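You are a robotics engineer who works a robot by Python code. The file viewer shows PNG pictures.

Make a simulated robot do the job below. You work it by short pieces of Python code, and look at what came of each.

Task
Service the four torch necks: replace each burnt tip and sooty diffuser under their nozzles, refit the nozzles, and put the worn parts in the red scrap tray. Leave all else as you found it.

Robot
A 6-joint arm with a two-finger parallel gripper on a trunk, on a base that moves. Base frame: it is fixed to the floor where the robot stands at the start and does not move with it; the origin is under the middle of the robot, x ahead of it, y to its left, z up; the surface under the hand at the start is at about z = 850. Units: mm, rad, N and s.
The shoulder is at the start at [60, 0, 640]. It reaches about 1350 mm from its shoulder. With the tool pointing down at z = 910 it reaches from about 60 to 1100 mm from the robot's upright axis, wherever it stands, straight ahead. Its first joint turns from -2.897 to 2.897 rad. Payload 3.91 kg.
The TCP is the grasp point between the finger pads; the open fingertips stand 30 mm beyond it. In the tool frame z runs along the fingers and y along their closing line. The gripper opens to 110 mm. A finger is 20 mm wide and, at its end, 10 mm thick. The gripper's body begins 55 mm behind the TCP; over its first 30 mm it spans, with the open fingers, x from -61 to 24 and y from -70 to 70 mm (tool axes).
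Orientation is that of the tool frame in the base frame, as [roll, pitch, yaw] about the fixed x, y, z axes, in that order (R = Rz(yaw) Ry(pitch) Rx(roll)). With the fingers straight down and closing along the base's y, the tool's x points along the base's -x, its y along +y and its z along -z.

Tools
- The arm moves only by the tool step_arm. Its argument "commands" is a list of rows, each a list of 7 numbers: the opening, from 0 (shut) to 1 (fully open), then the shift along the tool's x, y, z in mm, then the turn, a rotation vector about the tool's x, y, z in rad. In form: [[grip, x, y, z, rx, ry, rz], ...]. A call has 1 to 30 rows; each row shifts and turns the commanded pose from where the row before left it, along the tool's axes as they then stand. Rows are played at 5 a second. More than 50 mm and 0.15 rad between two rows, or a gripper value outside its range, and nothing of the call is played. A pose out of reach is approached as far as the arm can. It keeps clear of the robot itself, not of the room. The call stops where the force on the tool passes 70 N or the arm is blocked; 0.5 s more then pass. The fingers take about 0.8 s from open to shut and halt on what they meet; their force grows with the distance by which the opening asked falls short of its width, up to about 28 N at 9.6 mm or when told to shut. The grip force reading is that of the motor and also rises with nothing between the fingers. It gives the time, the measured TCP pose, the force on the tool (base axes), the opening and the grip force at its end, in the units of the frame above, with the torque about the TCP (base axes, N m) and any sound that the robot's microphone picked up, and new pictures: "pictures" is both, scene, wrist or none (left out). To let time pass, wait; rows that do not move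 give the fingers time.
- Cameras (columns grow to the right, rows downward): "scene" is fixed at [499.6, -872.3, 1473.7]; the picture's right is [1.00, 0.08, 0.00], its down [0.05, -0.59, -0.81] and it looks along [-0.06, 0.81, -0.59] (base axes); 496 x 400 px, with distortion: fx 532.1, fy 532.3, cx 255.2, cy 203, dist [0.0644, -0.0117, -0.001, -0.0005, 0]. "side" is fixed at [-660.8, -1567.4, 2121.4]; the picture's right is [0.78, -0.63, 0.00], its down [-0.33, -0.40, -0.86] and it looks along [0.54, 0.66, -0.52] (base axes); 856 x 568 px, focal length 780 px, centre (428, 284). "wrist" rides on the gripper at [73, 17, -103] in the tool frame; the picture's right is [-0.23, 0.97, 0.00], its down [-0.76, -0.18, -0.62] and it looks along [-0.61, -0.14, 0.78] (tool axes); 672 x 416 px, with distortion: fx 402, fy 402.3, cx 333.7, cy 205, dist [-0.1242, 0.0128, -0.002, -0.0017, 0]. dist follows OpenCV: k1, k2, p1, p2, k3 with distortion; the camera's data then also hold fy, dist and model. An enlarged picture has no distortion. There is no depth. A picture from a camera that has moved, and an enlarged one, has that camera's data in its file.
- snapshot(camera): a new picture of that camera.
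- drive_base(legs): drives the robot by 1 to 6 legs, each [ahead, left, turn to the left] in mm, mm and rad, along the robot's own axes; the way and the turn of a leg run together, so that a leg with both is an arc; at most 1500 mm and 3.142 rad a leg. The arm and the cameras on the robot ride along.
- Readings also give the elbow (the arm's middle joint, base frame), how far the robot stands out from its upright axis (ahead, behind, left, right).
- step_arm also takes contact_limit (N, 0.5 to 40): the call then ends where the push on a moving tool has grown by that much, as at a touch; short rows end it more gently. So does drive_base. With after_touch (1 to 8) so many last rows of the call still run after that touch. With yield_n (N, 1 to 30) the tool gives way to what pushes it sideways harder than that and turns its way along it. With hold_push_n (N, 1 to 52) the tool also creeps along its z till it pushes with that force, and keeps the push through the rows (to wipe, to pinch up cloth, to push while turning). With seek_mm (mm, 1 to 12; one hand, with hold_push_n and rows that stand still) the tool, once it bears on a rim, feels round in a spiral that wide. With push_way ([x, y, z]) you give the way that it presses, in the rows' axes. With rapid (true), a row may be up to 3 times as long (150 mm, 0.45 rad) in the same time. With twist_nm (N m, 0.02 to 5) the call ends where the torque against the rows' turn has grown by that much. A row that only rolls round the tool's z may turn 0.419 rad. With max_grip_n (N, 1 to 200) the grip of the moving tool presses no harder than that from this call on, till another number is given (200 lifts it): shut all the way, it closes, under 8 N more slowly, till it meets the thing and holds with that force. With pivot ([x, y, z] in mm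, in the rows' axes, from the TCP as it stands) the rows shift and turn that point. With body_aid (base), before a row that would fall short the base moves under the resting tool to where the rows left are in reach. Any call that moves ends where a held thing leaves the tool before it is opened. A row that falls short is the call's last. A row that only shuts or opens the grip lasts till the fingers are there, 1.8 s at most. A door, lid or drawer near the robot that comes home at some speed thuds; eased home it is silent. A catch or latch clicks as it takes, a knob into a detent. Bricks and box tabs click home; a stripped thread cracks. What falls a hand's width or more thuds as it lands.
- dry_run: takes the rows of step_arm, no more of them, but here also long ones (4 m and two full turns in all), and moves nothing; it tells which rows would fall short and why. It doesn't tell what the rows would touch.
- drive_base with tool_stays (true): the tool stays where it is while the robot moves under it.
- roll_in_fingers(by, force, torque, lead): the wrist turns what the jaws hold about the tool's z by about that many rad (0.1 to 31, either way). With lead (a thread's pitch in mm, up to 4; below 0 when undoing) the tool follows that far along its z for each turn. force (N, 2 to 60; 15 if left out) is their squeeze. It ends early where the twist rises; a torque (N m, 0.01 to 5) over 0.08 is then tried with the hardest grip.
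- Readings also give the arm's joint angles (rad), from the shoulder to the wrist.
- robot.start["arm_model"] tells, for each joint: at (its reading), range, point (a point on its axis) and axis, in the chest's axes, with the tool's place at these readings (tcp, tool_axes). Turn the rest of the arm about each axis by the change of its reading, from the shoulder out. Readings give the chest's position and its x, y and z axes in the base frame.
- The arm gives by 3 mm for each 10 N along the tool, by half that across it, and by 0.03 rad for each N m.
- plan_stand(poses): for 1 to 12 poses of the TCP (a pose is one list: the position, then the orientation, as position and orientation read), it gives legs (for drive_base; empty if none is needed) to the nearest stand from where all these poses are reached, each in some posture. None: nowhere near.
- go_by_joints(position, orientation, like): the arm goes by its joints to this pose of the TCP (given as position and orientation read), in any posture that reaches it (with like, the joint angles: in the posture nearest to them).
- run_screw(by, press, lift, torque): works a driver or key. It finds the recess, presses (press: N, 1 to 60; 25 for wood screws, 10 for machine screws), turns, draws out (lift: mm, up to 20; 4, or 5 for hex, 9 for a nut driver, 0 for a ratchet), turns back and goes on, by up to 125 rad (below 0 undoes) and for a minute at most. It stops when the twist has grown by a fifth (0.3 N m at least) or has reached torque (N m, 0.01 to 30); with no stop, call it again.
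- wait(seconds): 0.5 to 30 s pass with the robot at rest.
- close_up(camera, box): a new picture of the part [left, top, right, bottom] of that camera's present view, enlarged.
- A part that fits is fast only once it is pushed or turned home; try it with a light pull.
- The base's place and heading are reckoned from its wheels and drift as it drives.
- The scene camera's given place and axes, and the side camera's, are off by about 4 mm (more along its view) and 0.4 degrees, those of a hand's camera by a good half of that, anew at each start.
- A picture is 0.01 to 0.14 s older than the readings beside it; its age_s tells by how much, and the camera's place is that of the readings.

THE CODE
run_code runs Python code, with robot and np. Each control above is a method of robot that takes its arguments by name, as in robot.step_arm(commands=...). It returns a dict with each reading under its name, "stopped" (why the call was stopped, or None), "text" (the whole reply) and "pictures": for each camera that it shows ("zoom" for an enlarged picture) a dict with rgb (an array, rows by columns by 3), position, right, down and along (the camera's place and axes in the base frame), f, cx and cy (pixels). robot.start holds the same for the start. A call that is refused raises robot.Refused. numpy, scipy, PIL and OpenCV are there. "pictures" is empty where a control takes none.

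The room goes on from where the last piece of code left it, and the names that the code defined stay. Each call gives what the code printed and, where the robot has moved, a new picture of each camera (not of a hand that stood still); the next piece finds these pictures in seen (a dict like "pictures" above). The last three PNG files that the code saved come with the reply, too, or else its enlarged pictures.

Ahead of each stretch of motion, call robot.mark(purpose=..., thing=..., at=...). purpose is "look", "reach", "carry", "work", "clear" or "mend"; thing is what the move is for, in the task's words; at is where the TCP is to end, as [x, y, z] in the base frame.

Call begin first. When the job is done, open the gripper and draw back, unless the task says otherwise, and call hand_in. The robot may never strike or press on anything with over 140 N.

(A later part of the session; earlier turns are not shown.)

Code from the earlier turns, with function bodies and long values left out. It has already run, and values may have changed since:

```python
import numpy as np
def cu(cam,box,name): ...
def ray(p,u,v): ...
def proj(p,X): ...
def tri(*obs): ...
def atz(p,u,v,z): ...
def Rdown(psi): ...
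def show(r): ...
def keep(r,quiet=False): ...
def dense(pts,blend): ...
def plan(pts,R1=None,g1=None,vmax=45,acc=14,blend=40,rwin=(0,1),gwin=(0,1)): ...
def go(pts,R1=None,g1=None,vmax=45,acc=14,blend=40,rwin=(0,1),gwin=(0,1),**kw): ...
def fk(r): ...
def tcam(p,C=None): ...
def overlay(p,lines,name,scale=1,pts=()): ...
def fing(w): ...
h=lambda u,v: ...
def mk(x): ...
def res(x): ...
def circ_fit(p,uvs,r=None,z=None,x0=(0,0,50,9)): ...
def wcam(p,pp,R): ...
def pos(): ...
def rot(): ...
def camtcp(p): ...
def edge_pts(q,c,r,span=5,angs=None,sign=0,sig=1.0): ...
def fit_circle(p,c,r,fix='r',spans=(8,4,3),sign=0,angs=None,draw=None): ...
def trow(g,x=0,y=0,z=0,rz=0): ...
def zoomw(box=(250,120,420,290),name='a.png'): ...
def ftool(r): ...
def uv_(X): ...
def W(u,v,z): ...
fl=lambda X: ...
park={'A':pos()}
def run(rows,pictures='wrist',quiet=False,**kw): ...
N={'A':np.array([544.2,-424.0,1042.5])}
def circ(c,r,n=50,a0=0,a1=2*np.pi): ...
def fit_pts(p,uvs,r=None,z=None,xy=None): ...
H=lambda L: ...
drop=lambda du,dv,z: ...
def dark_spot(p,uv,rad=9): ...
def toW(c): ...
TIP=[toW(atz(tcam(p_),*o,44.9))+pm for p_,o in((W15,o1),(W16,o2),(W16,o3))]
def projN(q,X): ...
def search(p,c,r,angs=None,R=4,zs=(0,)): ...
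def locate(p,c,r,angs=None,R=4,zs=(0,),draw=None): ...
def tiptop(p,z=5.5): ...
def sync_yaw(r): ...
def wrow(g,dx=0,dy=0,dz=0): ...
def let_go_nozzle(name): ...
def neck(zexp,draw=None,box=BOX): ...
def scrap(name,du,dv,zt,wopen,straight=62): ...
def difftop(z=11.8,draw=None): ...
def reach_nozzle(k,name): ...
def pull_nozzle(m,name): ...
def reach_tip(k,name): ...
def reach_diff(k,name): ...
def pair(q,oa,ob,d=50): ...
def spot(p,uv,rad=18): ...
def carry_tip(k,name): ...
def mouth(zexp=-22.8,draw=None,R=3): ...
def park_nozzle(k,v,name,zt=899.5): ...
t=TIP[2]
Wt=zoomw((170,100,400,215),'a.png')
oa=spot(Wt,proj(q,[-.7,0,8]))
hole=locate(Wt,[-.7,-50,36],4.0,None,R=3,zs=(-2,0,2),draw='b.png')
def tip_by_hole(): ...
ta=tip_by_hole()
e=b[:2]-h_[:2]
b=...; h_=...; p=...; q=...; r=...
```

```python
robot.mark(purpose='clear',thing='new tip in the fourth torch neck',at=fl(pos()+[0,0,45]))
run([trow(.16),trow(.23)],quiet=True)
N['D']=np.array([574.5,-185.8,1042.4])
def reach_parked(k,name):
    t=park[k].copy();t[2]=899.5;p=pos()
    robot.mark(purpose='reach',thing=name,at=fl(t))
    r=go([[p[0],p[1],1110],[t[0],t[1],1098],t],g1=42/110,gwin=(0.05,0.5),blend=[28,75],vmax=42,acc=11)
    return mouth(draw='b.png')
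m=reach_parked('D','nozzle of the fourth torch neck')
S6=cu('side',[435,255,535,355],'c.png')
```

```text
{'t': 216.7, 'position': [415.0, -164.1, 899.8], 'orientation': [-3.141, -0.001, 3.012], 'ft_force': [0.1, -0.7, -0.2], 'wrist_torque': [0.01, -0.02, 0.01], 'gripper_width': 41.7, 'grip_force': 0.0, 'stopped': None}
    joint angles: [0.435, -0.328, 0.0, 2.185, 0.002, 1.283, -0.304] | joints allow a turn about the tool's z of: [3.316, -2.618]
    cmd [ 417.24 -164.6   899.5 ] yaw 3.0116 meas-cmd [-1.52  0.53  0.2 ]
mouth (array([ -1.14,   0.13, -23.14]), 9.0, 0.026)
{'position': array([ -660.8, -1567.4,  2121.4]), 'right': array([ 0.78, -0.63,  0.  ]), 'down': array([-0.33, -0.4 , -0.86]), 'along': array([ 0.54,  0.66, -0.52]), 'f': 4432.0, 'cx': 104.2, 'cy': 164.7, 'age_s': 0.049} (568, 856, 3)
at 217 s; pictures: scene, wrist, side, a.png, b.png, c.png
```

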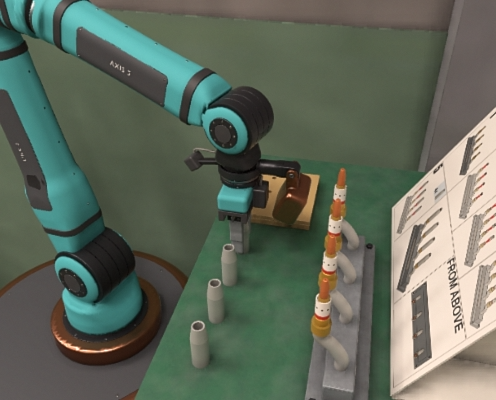

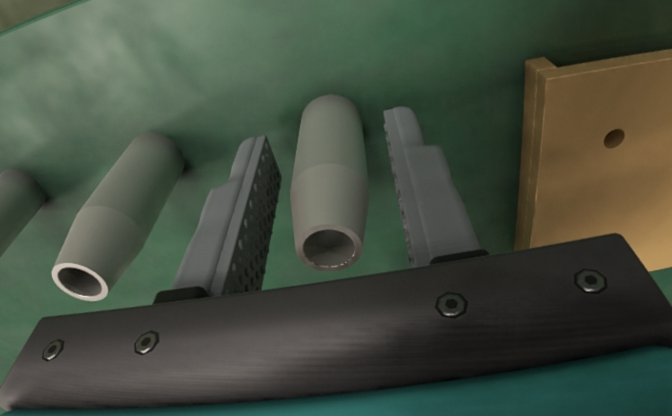

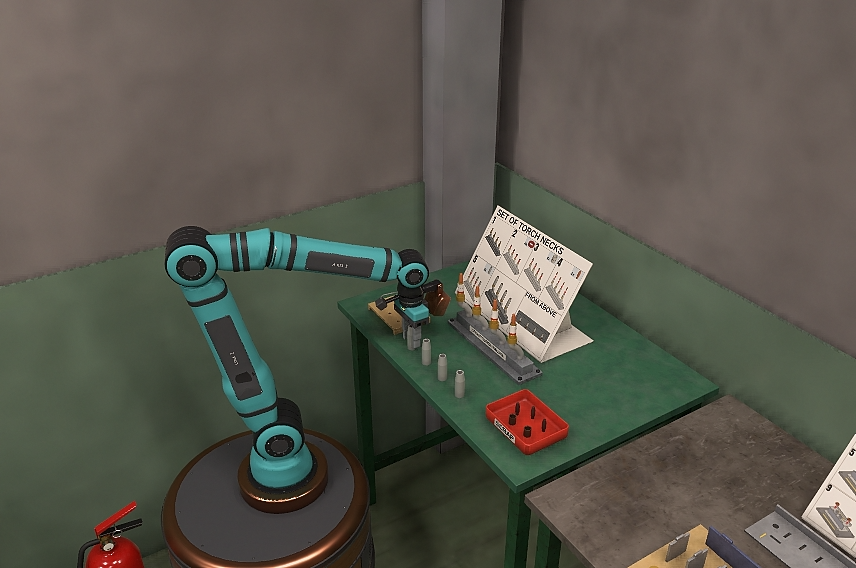

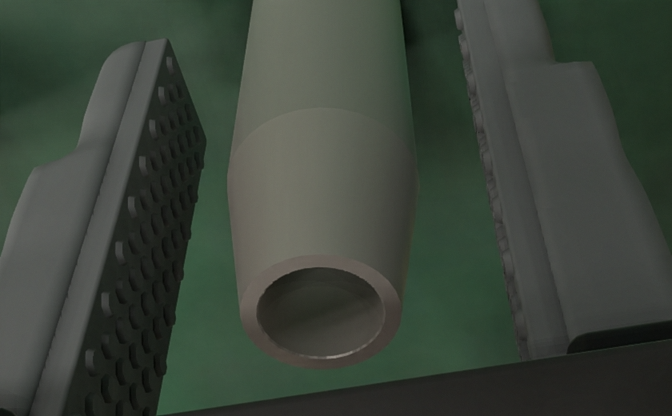

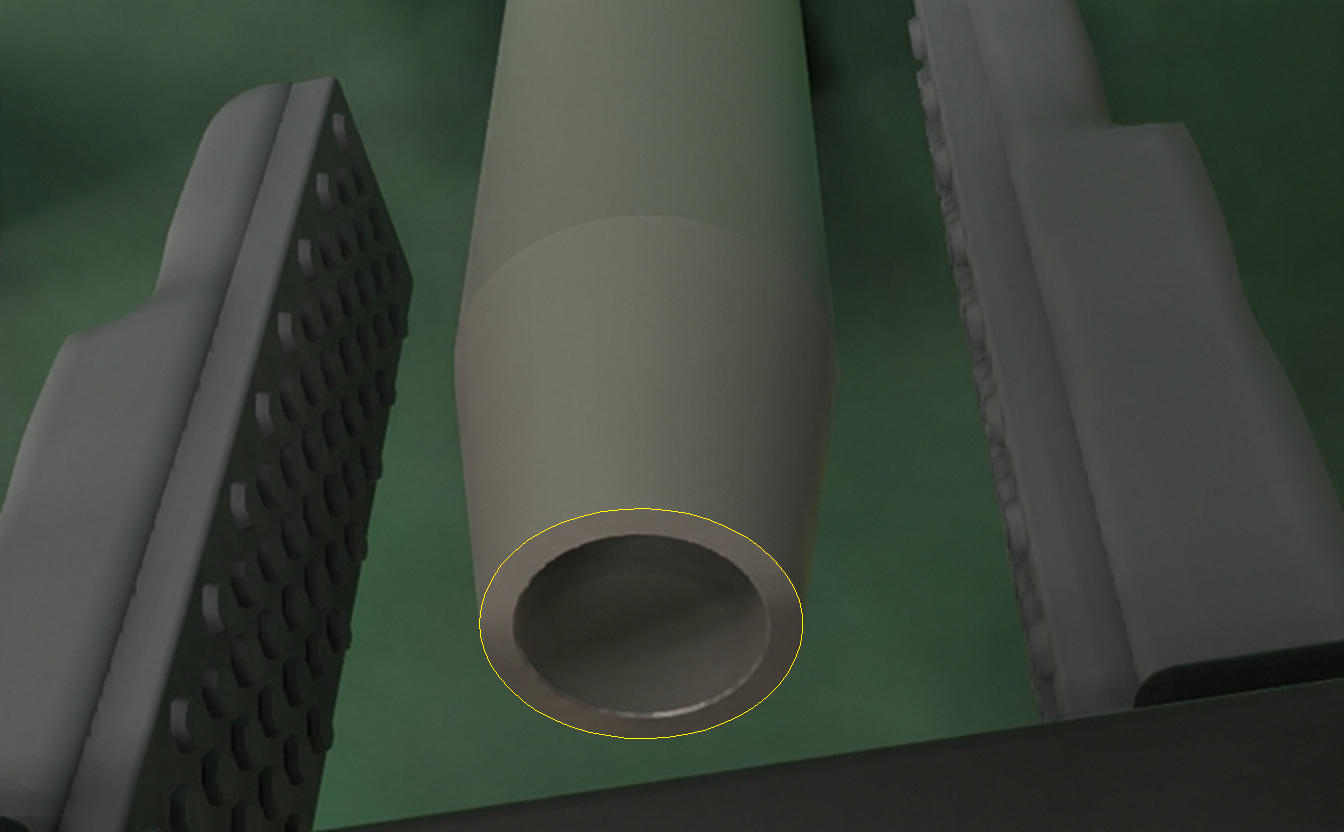

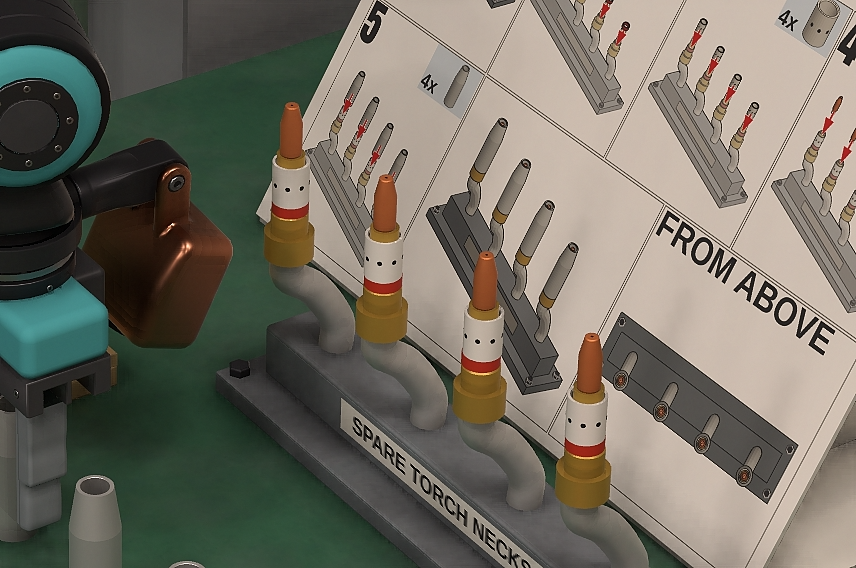

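```python
def carry_nozzle(k,name,m):
    e=m[:2]-[-.6,-.2];assert np.linalg.norm(e)<4
    r=run([trow(.26,e[0]*.6,e[1]*.7),trow(0),trow(0),trow(0)],max_grip_n=200)
    assert 23<r['gripper_width']<26
    m=mouth();n=N[k];p=pos()
    robot.mark(purpose='carry',thing=name,at=fl([*n[:2],1019.5]))
    r=go([[p[0],p[1],1122],[n[0],n[1],1134],[n[0],n[1],1098]],blend=[75,26],vmax=42,acc=11)
    m=mouth();b,p=neck(128.7,'b.png',box=(265,15,400,150));print('err',b[:2]-m[:2]);return m,b
m,b=carry_nozzle('D','nozzle of the fourth torch neck',m)
```

```text
{'t': 218.1, 'position': [416.5, -165.9, 899.1], 'orientation': [3.141, -0.002, 3.012], 'ft_force': [0.3, 0.1, -0.7], 'wrist_torque': [0.02, 0.0, 0.0], 'gripper_width': 24.6, 'grip_force': 27.8, 'stopped': None}
    mean force: [-0.07, 0.36, -0.08] | joint angles: [0.435, -0.325, 0.0, 2.185, 0.002, 1.283, -0.304] | joints allow a turn about the tool's z of: [3.316, -2.618]
    cmd [ 417.59 -164.41  899.5 ] yaw 3.0116 meas-cmd [-0.69 -1.16 -0.18]
mouth (array([ -0.16,  -0.13, -23.28]), 9.0, 0.012)
{'t': 221.2, 'position': [574.1, -188.4, 1098.9], 'orientation': [3.141, -0.002, 3.012], 'ft_force': [-0.7, 0.0, -0.8], 'wrist_torque': [0.01, 0.03, 0.02], 'gripper_width': 24.6, 'grip_force': 27.2, 'stopped': None}
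    joint angles: [0.351, -0.077, 0.0, 1.606, 0.002, 1.613, -0.22] | joints allow a turn about the tool's z of: [3.142, -2.793]
    cmd [ 574.5 -185.8 1098. ] yaw 3.0116 meas-cmd [ 0.28 -2.34  0.15]
mouth (array([ -0.31,  -0.17, -23.1 ]), 9.0, 0.014)
band (array([ -0.21,   1.7 , 128.1 ]), 12.5, 0.028)
err [0.11 1.87]
at 221 s; pictures: scene, wrist, side, a.png, b.png
```

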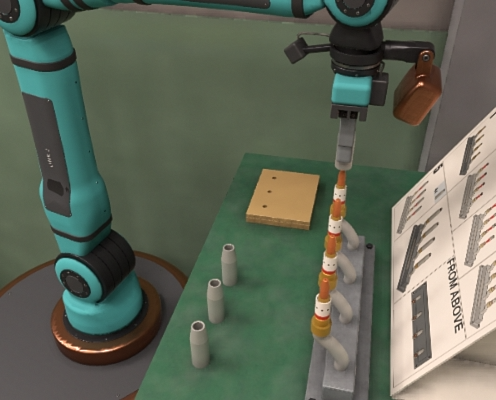

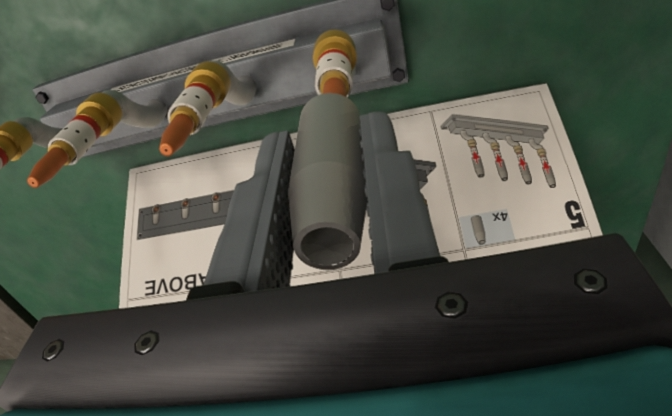

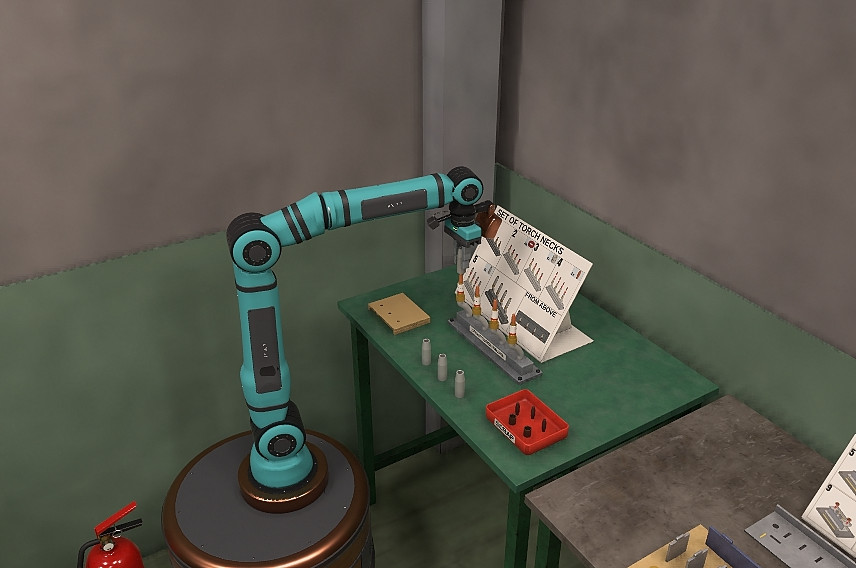

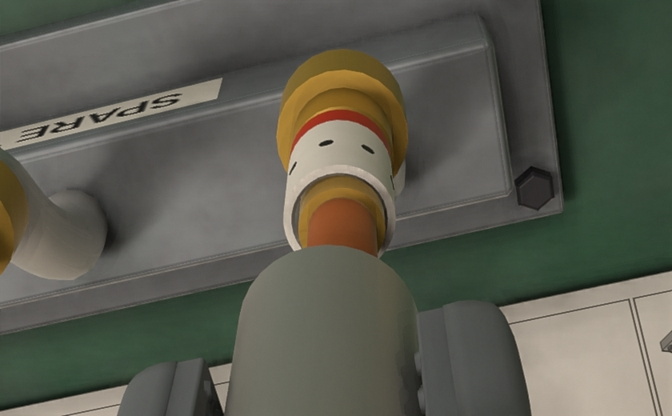

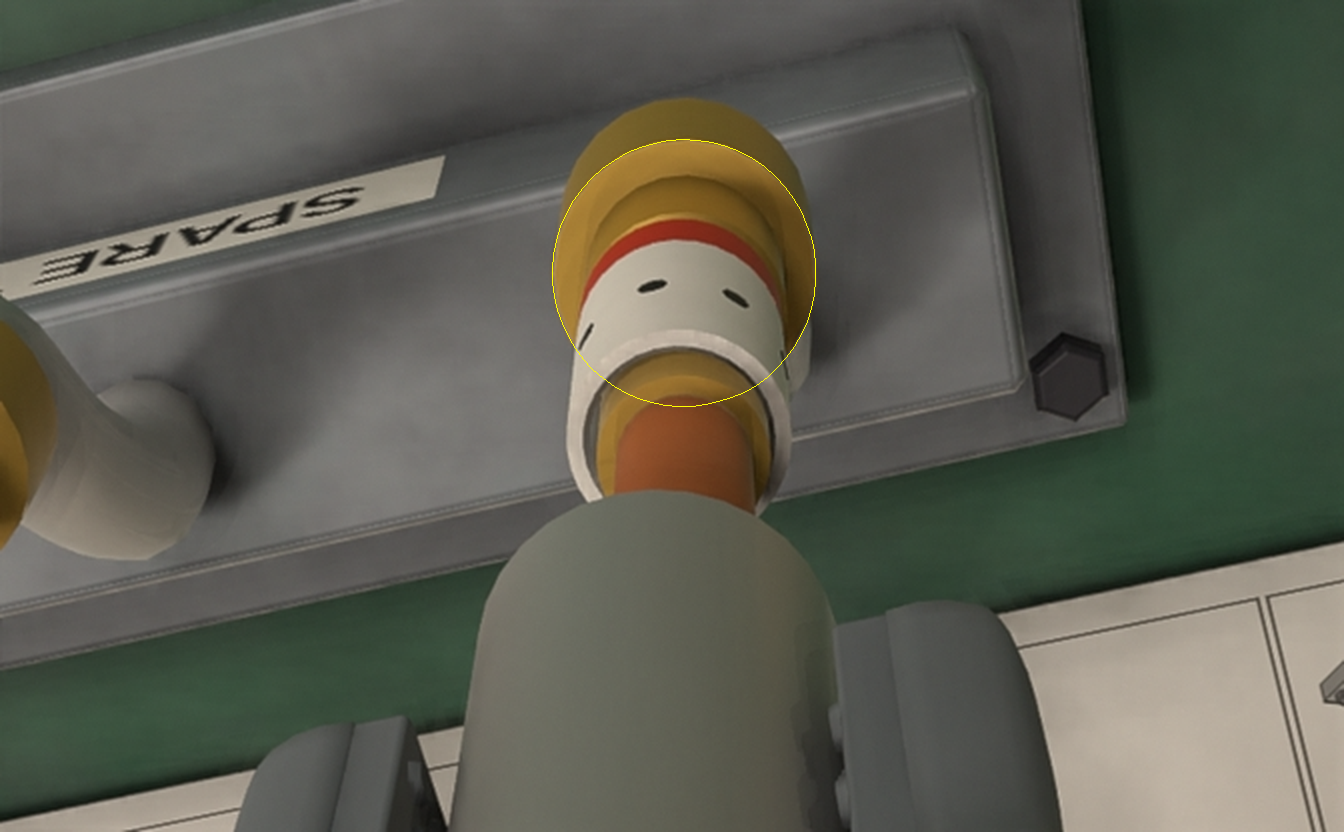

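```python
def lower_nozzle(k,name,m,b):
    e=b[:2]-m[:2];assert np.linalg.norm(e)<4
    robot.mark(purpose='work',thing=name,at=fl([*N[k][:2],1019.5]))
    L=b[2]-m[2]-73-44.5
    r=run([trow(0,e[0]*.55,e[1]*.55,3.5)]+[trow(0,z=(L-3.5)/7)]*7,contact_limit=5)
    assert not r['stopped']
    b,p=neck(r['position'][2]-969.3,'b.png',box=(265,25,400,150));e=b[:2]-m[:2];print('err',e)
    assert np.linalg.norm(e)<1.5
    L=b[2]-m[2]-73
    r=run([trow(0,e[0]*.55,e[1]*.55,2.5),trow(0,z=3),trow(0,z=3)]+[trow(0,z=(L-12.5)/7)]*7+[trow(0,z=2.5)]*3,contact_limit=8)
    return r
r=lower_nozzle('D','nozzle of the fourth torch neck',m,b)
mouth();S6=cu('side',[440,255,500,315],'c.png');Wz=zoomw((265,50,400,150),'b.png')
```

```text
{'t': 223.3, 'position': [574.4, -185.6, 1064.5], 'orientation': [3.141, -0.002, 3.012], 'ft_force': [0.4, -0.2, -1.0], 'wrist_torque': [0.03, 0.0, -0.01], 'gripper_width': 24.6, 'grip_force': 28.1, 'stopped': None}
    joint angles: [0.347, -0.084, 0.0, 1.672, 0.002, 1.553, -0.216] | joints allow a turn about the tool's z of: [3.142, -2.793]
    cmd [ 574.58 -184.77 1064.29] yaw 3.0116 meas-cmd [ 0.32 -0.71 -0.22]
band (array([-0.41, -0.03, 95.31]), 12.5, 0.022)
err [-0.1   0.14]
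{'t': 226.0, 'position': [574.0, -185.8, 1030.3], 'orientation': [-3.141, -0.001, 3.012], 'ft_force': [0.7, -1.6, -2.2], 'wrist_torque': [-0.06, -0.05, 0.02], 'gripper_width': 24.6, 'grip_force': 28.4, 'stopped': "stopped in row 11: the force on the tool changed by as much as was asked; the commanded pose now lies on the row's line, as far along as the tool got"}
    joint angles: [0.347, -0.087, 0.0, 1.738, 0.0, 1.489, -0.216] | joints allow a turn about the tool's z of: [3.142, -2.793] | stopped in row 11: the force on the tool changed by as much as was asked; the commanded pose now lies on the row's line, as far along as the tool got
    cmd [ 574.64 -184.7  1029.99] yaw 3.0116 meas-cmd [ 0.05 -1.28  0.  ]
mouth (array([  0.12,  -0.06, -23.43]), 9.0, 0.022)
{'position': array([ -660.8, -1567.4,  2121.4]), 'right': array([ 0.78, -0.63,  0.  ]), 'down': array([-0.33, -0.4 , -0.86]), 'along': array([ 0.54,  0.66, -0.52]), 'f': 7386.7, 'cx': 30.4, 'cy': 274.5, 'age_s': 0.029} (568, 856, 3)
at 226 s; pictures: scene, wrist, side, a.png, c.png, b.png
```

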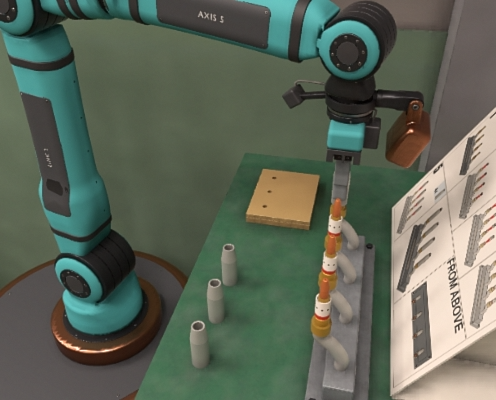

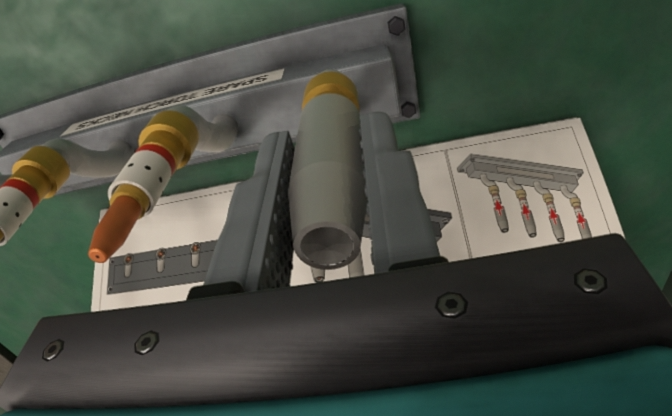

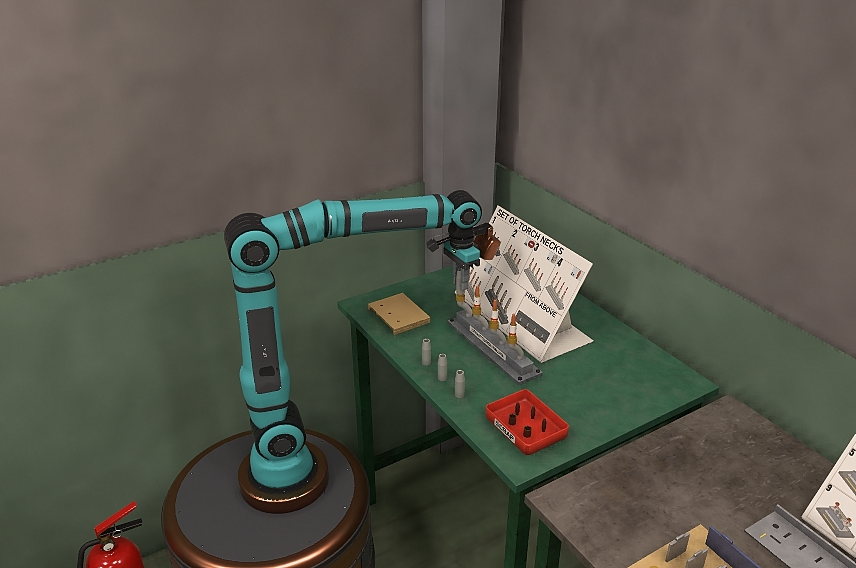

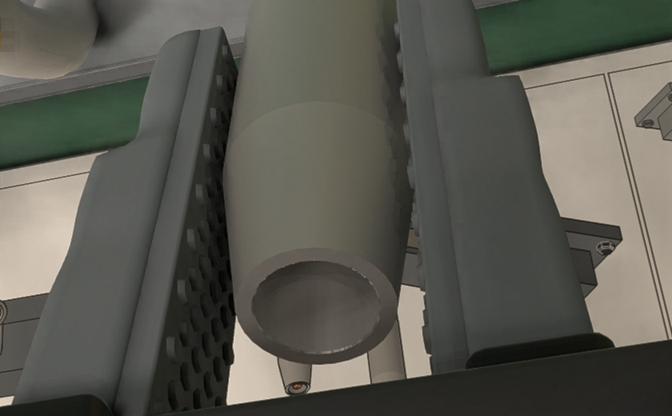

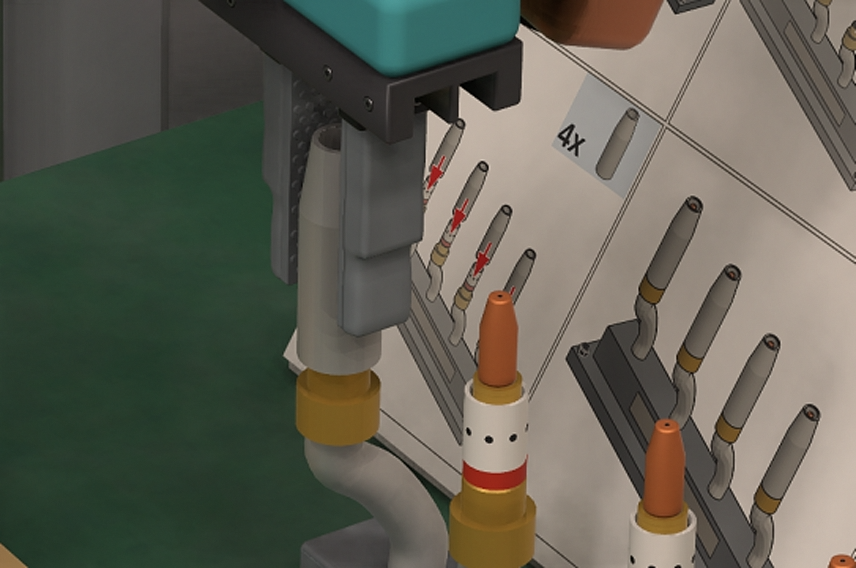

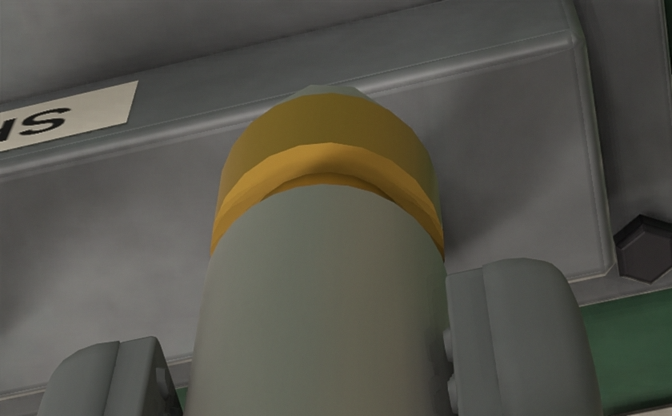

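```python
r=run([trow(0,-.25,-.45,1)]+[trow(0,z=2.5)]*9,contact_limit=30)
mouth();S6=cu('side',[440,255,500,315],'c.png');Wz=zoomw((265,50,400,150),'b.png')
```

```text
{'t': 228.3, 'position': [575.7, -187.2, 1014.8], 'orientation': [3.141, 0.004, 3.013], 'ft_force': [2.6, -1.3, 22.5], 'wrist_torque': [-0.01, -0.04, 0.01], 'gripper_width': 24.6, 'grip_force': 28.6, 'stopped': None}
    joint angles: [0.347, -0.086, 0.0, 1.765, 0.0, 1.457, -0.216] | joints allow a turn about the tool's z of: [3.142, -2.793] | heard: snap
    cmd [ 574.83 -185.18 1006.49] yaw 3.0116 meas-cmd [ 0.67 -1.28  9.06]
mouth (array([ -0.69,  -0.1 , -26.81]), 9.0, 0.018)
{'position': array([ -660.8, -1567.4,  2121.4]), 'right': array([ 0.78, -0.63,  0.  ]), 'down': array([-0.33, -0.4 , -0.86]), 'along': array([ 0.54,  0.66, -0.52]), 'f': 7386.7, 'cx': 30.4, 'cy': 274.5, 'age_s': 0.039} (568, 856, 3)
at 228 s; pictures: scene, wrist, side, a.png, c.png, b.png
```

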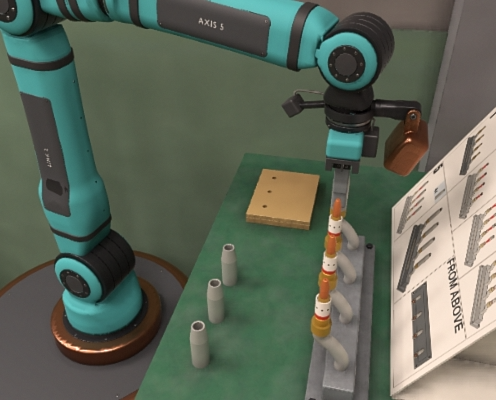

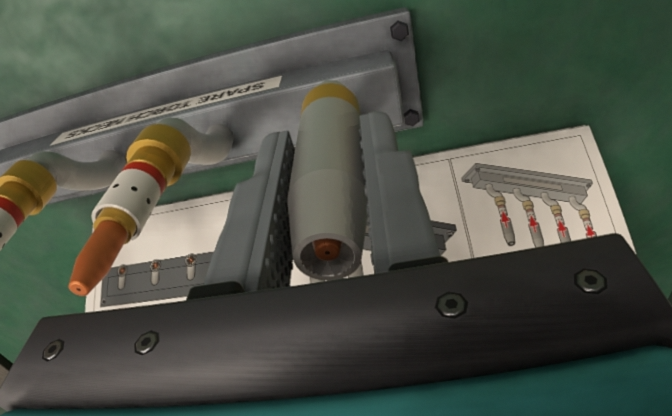

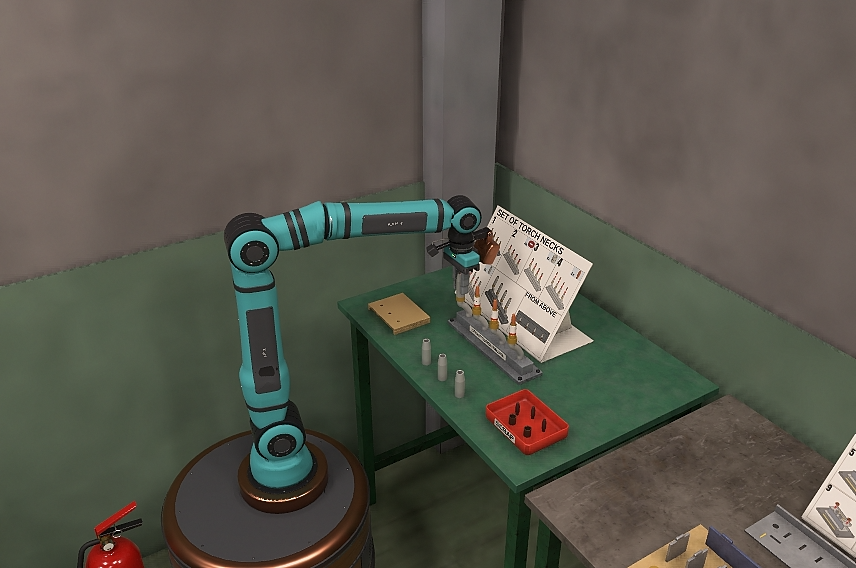

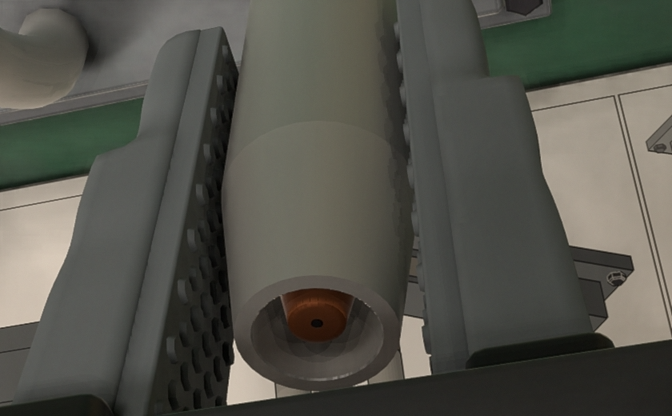

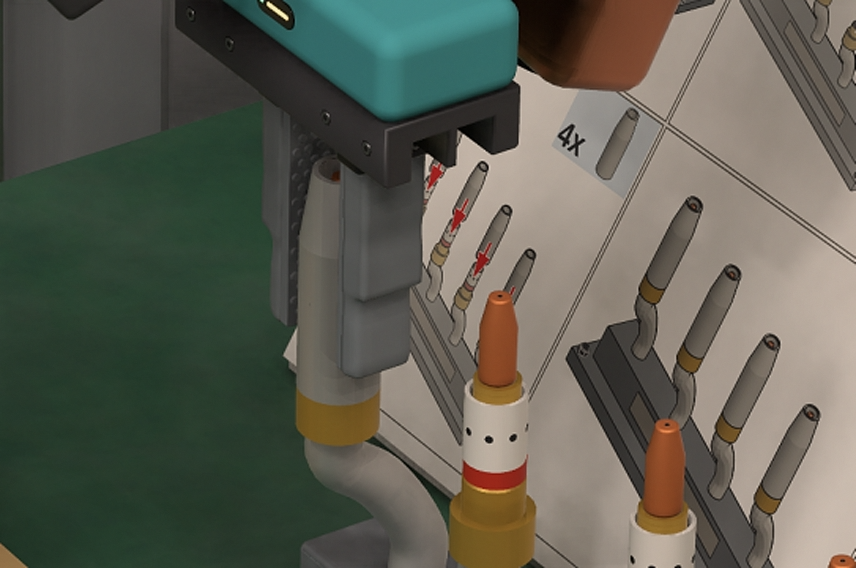

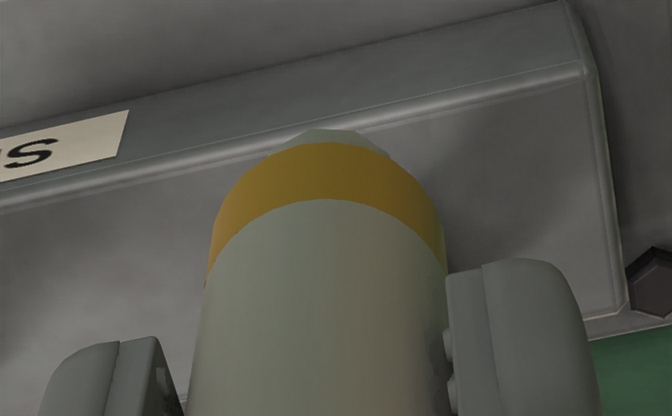

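```python
def tug_and_leave(name,r):
    un=max(0,r['position'][2]-pos()[2])
    r=run([trow(0,z=-un*.5),trow(0,z=-un*.5)],quiet=True);z0=r['position'][2];print('unloaded',r['ft_force'],z0)
    r=run([trow(0,z=-1.2)]*4,contact_limit=4)
    return r
r=tug_and_leave('nozzle of the fourth torch neck',r)
Wz=zoomw((265,50,400,150),'c.png')
assert r['stopped'] or r['ft_force'][2]<-3
robot.mark(purpose='clear',thing='nozzle of the fourth torch neck',at=fl([*pos()[:2],1090]))
run([trow(.30),trow(.37)],quiet=True)
m=reach_parked('C','nozzle of the third torch neck')
```

```text
unloaded [-2.8, -1.7, 3.9] 1014.8
{'t': 230.4, 'position': [575.8, -187.2, 1014.8], 'orientation': [3.141, 0.002, 3.013], 'ft_force': [1.6, -0.4, -2.7], 'wrist_torque': [-0.04, -0.1, 0.0], 'gripper_width': 24.6, 'grip_force': 28.0, 'stopped': "stopped in row 4: the force on the tool changed by as much as was asked; the commanded pose now lies on the row's line, as far along as the tool got"}
    joint angles: [0.347, -0.087, 0.0, 1.765, 0.002, 1.459, -0.216] | joints allow a turn about the tool's z of: [3.142, -2.793] | stopped in row 4: the force on the tool changed by as much as was asked; the commanded pose now lies on the row's line, as far along as the tool got
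    cmd [ 574.83 -185.18 1015.55] yaw 3.0116 meas-cmd [ 0.73 -1.3   0.  ]
{'t': 234.9, 'position': [407.3, -245.2, 898.5], 'orientation': [3.139, 0.003, 3.009], 'ft_force': [0.4, 0.4, 0.7], 'wrist_torque': [-0.01, 0.0, 0.01], 'gripper_width': 42.0, 'grip_force': 0.0, 'stopped': None}
    joint angles: [0.618, -0.271, 0.0, 2.142, 0.007, 1.267, -0.489] | joints allow a turn about the tool's z of: [3.491, -2.443]
    cmd [ 406.63 -243.9   899.5 ] yaw 3.0116 meas-cmd [ 0.6  -0.89 -0.68]
mouth (array([  1.87,   1.24, -23.07]), 9.0, 0.026)
at 235 s; pictures: scene, wrist, side, c.png, a.png, b.png
```

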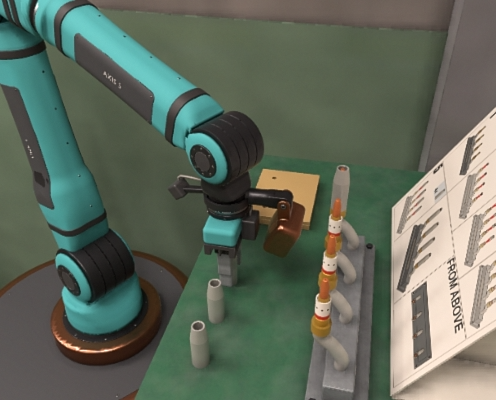

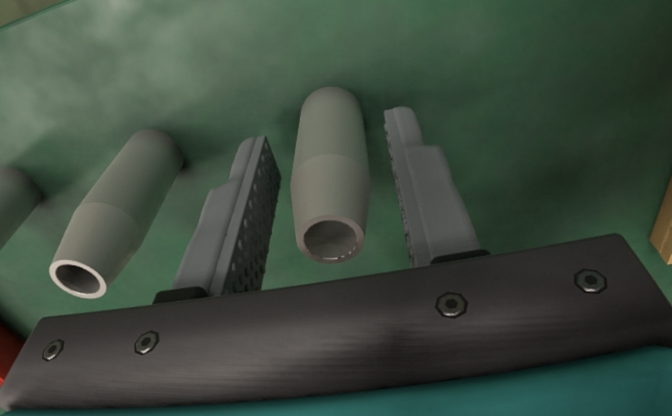

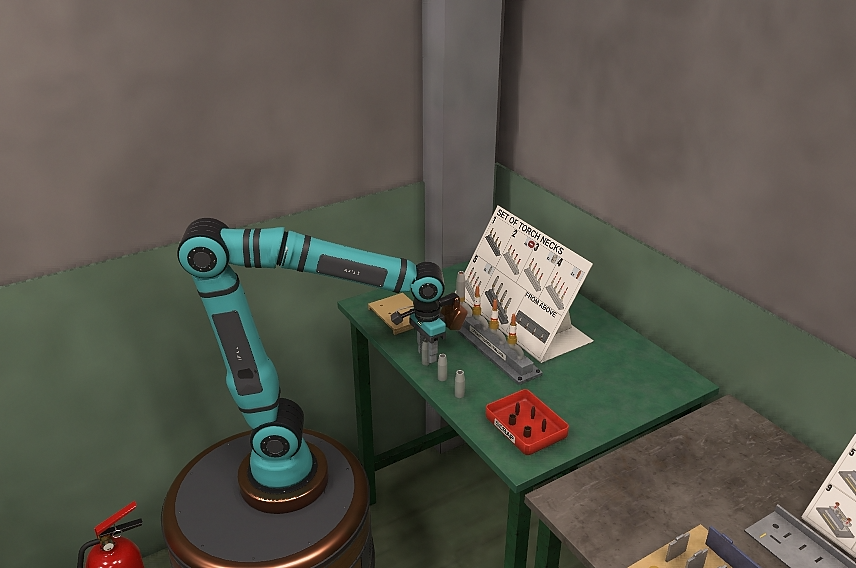

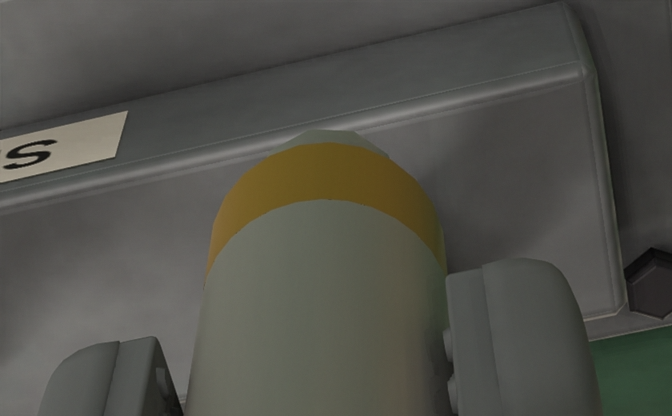

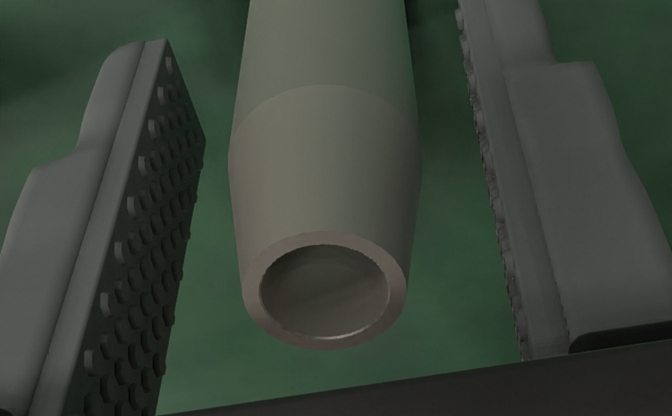

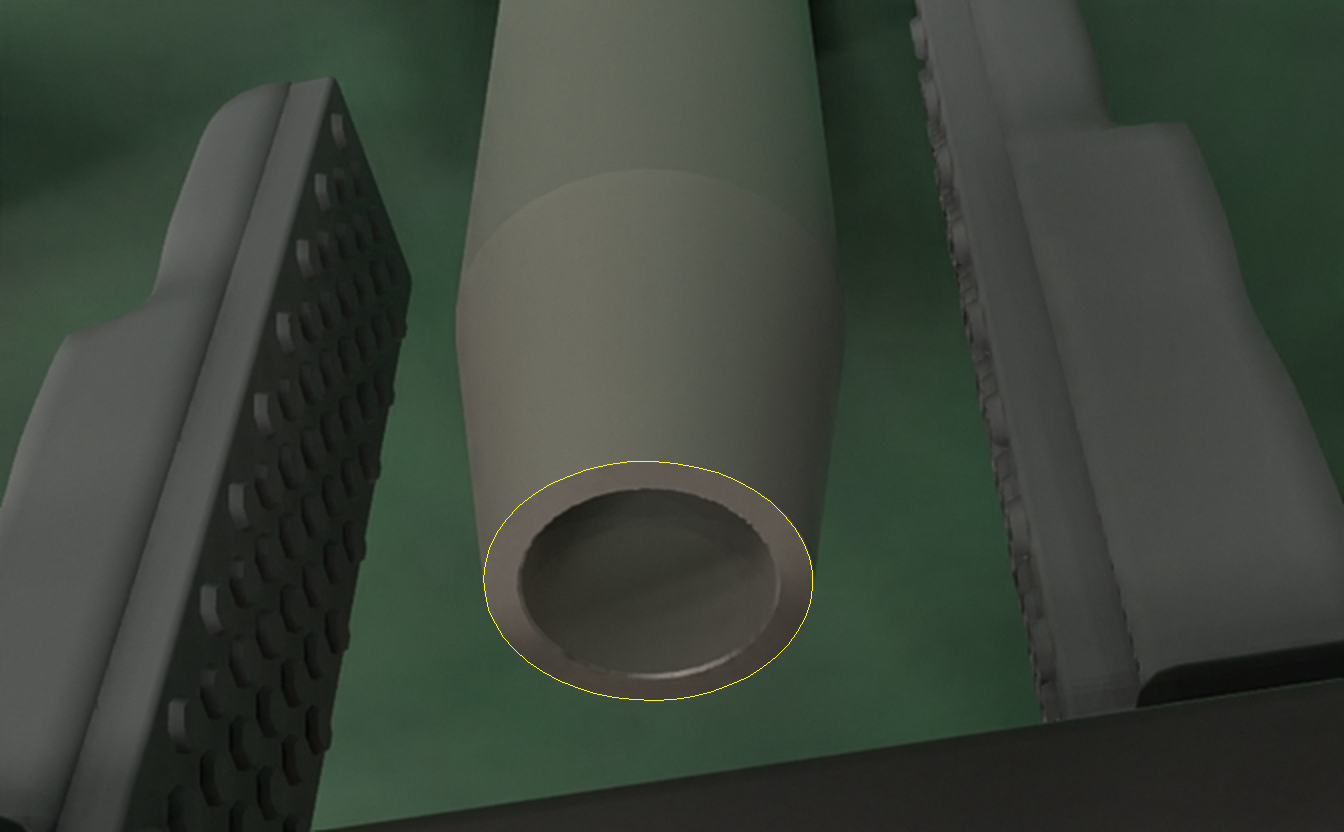

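```python
def lower_nozzle(k,name,m,b):
    e=b[:2]-m[:2];assert np.linalg.norm(e)<4
    robot.mark(purpose='work',thing=name,at=fl([*N[k][:2],1019.5]))
    L=b[2]-m[2]-73-44.5
    r=run([trow(0,e[0]*.55,e[1]*.55,3.5)]+[trow(0,z=(L-3.5)/7)]*7,contact_limit=5)
    assert not r['stopped']
    b,p=neck(r['position'][2]-969.3,'b.png',box=(265,25,400,150));e=b[:2]-m[:2];print('err',e)
    assert np.linalg.norm(e)<1.5
    L=b[2]-m[2]-73
    r=run([trow(0,e[0]*.55,e[1]*.55,2.5),trow(0,z=3.5)]+[trow(0,z=(L-6-13)/6)]*6,contact_limit=8)
    return r
def press_nozzle(r):
    f=ftool(r);d=np.clip(f[:2]*.2,-.5,.5)*(np.abs(f[:2])>1)
    r=run([trow(0,d[0],d[1],2)]+[trow(0,z=2.6)]*8,contact_limit=28)
    mouth();zoomw((265,50,400,150),'b.png');return r
name='nozzle of the third torch neck'
m,b=carry_nozzle('C',name,m)
r=lower_nozzle('C',name,m,b)
if not r['stopped']: r=press_nozzle(r)
S6=cu('side',[450,270,510,330],'c.png')
```

```text
{'t': 236.0, 'position': [405.0, -243.3, 899.1], 'orientation': [3.139, 0.003, 3.009], 'ft_force': [0.3, -0.3, 0.5], 'wrist_torque': [-0.08, -0.01, 0.02], 'gripper_width': 24.7, 'grip_force': 28.1, 'stopped': None}
    mean force: [0.36, -0.66, 0.64] | joint angles: [0.616, -0.272, 0.0, 2.145, 0.005, 1.267, -0.487] | joints allow a turn about the tool's z of: [3.491, -2.443]
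    cmd [ 405.29 -242.7   899.5 ] yaw 3.0116 meas-cmd [-0.08 -0.94  0.1 ]
mouth (array([  1.59,  -0.22, -23.02]), 9.0, 0.023)
{'t': 239.6, 'position': [564.6, -267.0, 1098.2], 'orientation': [3.137, 0.003, 3.009], 'ft_force': [-0.3, -0.1, -0.9], 'wrist_torque': [-0.02, 0.0, -0.03], 'gripper_width': 24.7, 'grip_force': 28.1, 'stopped': None}
    joint angles: [0.489, -0.04, 0.0, 1.566, 0.005, 1.613, -0.358] | joints allow a turn about the tool's z of: [3.316, -2.618]
    cmd [ 564.3 -265.5 1098. ] yaw 3.0116 meas-cmd [ 1.07 -1.03 -0.08]
mouth (array([  1.56,  -0.21, -23.  ]), 9.0, 0.027)
band (array([  0.56,   0.44, 128.87]), 12.5, 0.024)
err [-0.99  0.66]
{'t': 241.7, 'position': [563.8, -265.1, 1064.4], 'orientation': [3.137, 0.001, 3.009], 'ft_force': [0.5, 0.2, -1.4], 'wrist_torque': [-0.01, 0.0, -0.01], 'gripper_width': 24.7, 'grip_force': 27.7, 'stopped': None}
    joint angles: [0.487, -0.047, 0.0, 1.635, 0.007, 1.55, -0.356] | joints allow a turn about the tool's z of: [3.316, -2.618]
    cmd [ 564.89 -265.21 1063.63] yaw 3.0116 meas-cmd [-0.81 -0.21  1.01]
band (array([-0.48, -0.56, 95.14]), 12.5, 0.024)
err [-2.04 -0.35]
Traceback (most recent call last):
  File "code69", line 19, in <module>
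    r=lower_nozzle('C',name,m,b)
  File "code69", line 9, in lower_nozzle
    assert np.linalg.norm(e)<1.5
           ^^^^^^^^^^^^^^^^^^^^^
AssertionError
at 242 s; pictures: scene, wrist, side, a.png, b.png
```

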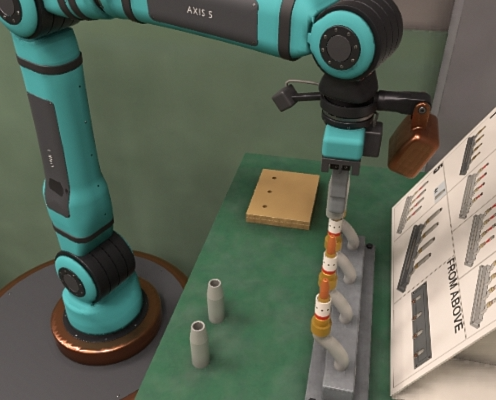

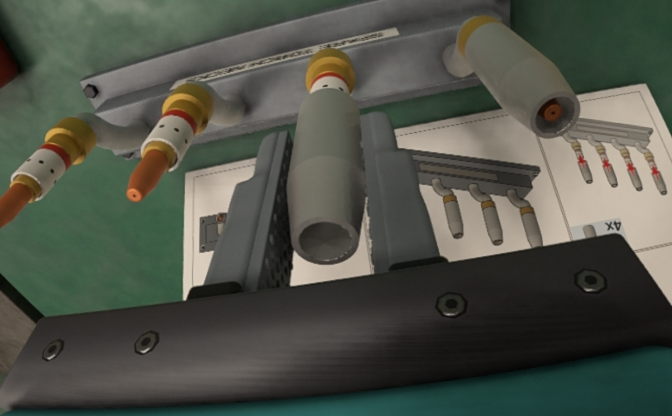

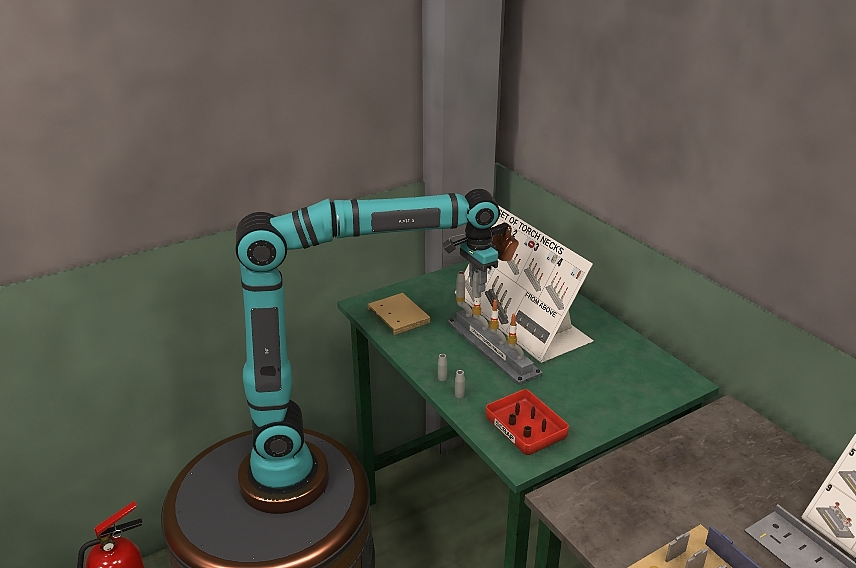

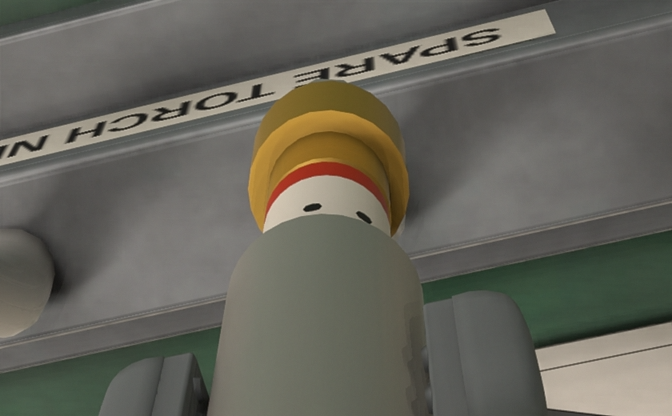

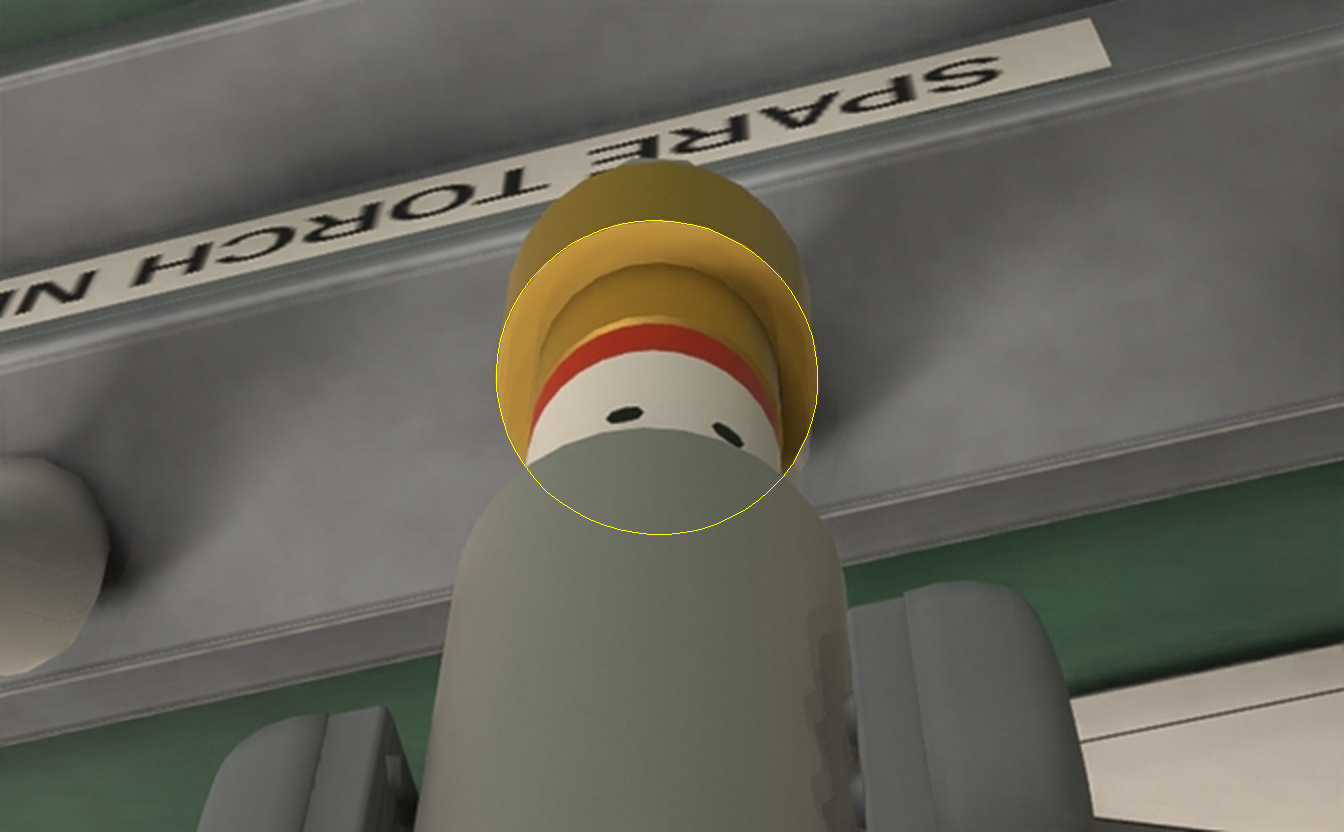

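```python
def noz_bottom(p,m):
    b=fit_circle(p,search(p,m+[0,0,73],12.5,np.radians(np.linspace(-40,65,40)),R=2),12.5,fix='z',spans=(3,2),angs=np.radians(np.linspace(-40,65,40)));print('nozzle bottom',b);return b[0]
p=zoomw((265,25,400,150),None);noz_bottom(p,m)
r=run([trow(0,-1.6,-0.2,2)])
b,p=neck(r['position'][2]-969.3,'b.png',box=(265,25,400,150));e=b[:2]-m[:2];print('err',e)
def slide_on(m,b):
    e=b[:2]-m[:2];L=b[2]-m[2]-73
    return run([trow(0,e[0]*.7,e[1]*.55,1.5),trow(0,z=3)]+[trow(0,z=(L-4.5-13)/6)]*6,contact_limit=8)
if np.linalg.norm(e)<1.2:
    r=slide_on(m,b)
    if not r['stopped']: r=press_nozzle(r)
S6=cu('side',[450,270,510,330],'c.png')
```

```text
nozzle bottom (array([ 1.93,  0.03, 50.  ]), 12.481, 0.013)
{'t': 242.4, 'position': [566.1, -263.7, 1062.6], 'orientation': [3.137, 0.001, 3.009], 'ft_force': [0.5, 0.7, -2.2], 'wrist_torque': [0.01, -0.02, 0.01], 'gripper_width': 24.7, 'grip_force': 28.3, 'stopped': None}
    joint angles: [0.485, -0.045, 0.0, 1.635, 0.005, 1.548, -0.354] | joints allow a turn about the tool's z of: [3.316, -2.618]
    cmd [ 566.45 -265.62 1061.63] yaw 3.0116 meas-cmd [0.   1.86 0.77]
band (array([ 1.56, -1.07, 93.13]), 12.5, 0.026)
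err [ 0.   -0.86]
{'t': 244.5, 'position': [567.5, -266.1, 1031.8], 'orientation': [3.137, 0.001, 3.009], 'ft_force': [0.3, 0.0, -1.0], 'wrist_torque': [-0.01, 0.0, 0.04], 'gripper_width': 24.7, 'grip_force': 27.9, 'stopped': None}
    joint angles: [0.487, -0.045, 0.0, 1.691, 0.005, 1.492, -0.356] | joints allow a turn about the tool's z of: [3.316, -2.618]
    cmd [ 566.39 -266.09 1031.5 ] yaw 3.0116 meas-cmd [0.95 0.35 0.36]
{'t': 246.7, 'position': [566.2, -265.2, 1018.1], 'orientation': [3.14, 0.004, 3.009], 'ft_force': [1.0, 2.9, 23.2], 'wrist_torque': [-0.07, 0.08, 0.01], 'gripper_width': 24.7, 'grip_force': 28.2, 'stopped': None}
    joint angles: [0.485, -0.044, 0.0, 1.717, 0.003, 1.463, -0.356] | joints allow a turn about the tool's z of: [3.316, -2.618] | heard: snap
    cmd [ 566.39 -266.09 1008.7 ] yaw 3.0116 meas-cmd [0.55 0.96 9.53]
mouth (array([  1.54,  -0.2 , -24.29]), 9.0, 0.025)
{'position': array([ -660.8, -1567.4,  2121.4]), 'right': array([ 0.78, -0.63,  0.  ]), 'down': array([-0.33, -0.4 , -0.86]), 'along': array([ 0.54,  0.66, -0.52]), 'f': 7386.7, 'cx': -64.3, 'cy': 132.5, 'age_s': 0.022} (568, 856, 3)
at 247 s; pictures: scene, wrist, side, a.png, b.png, c.png
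```

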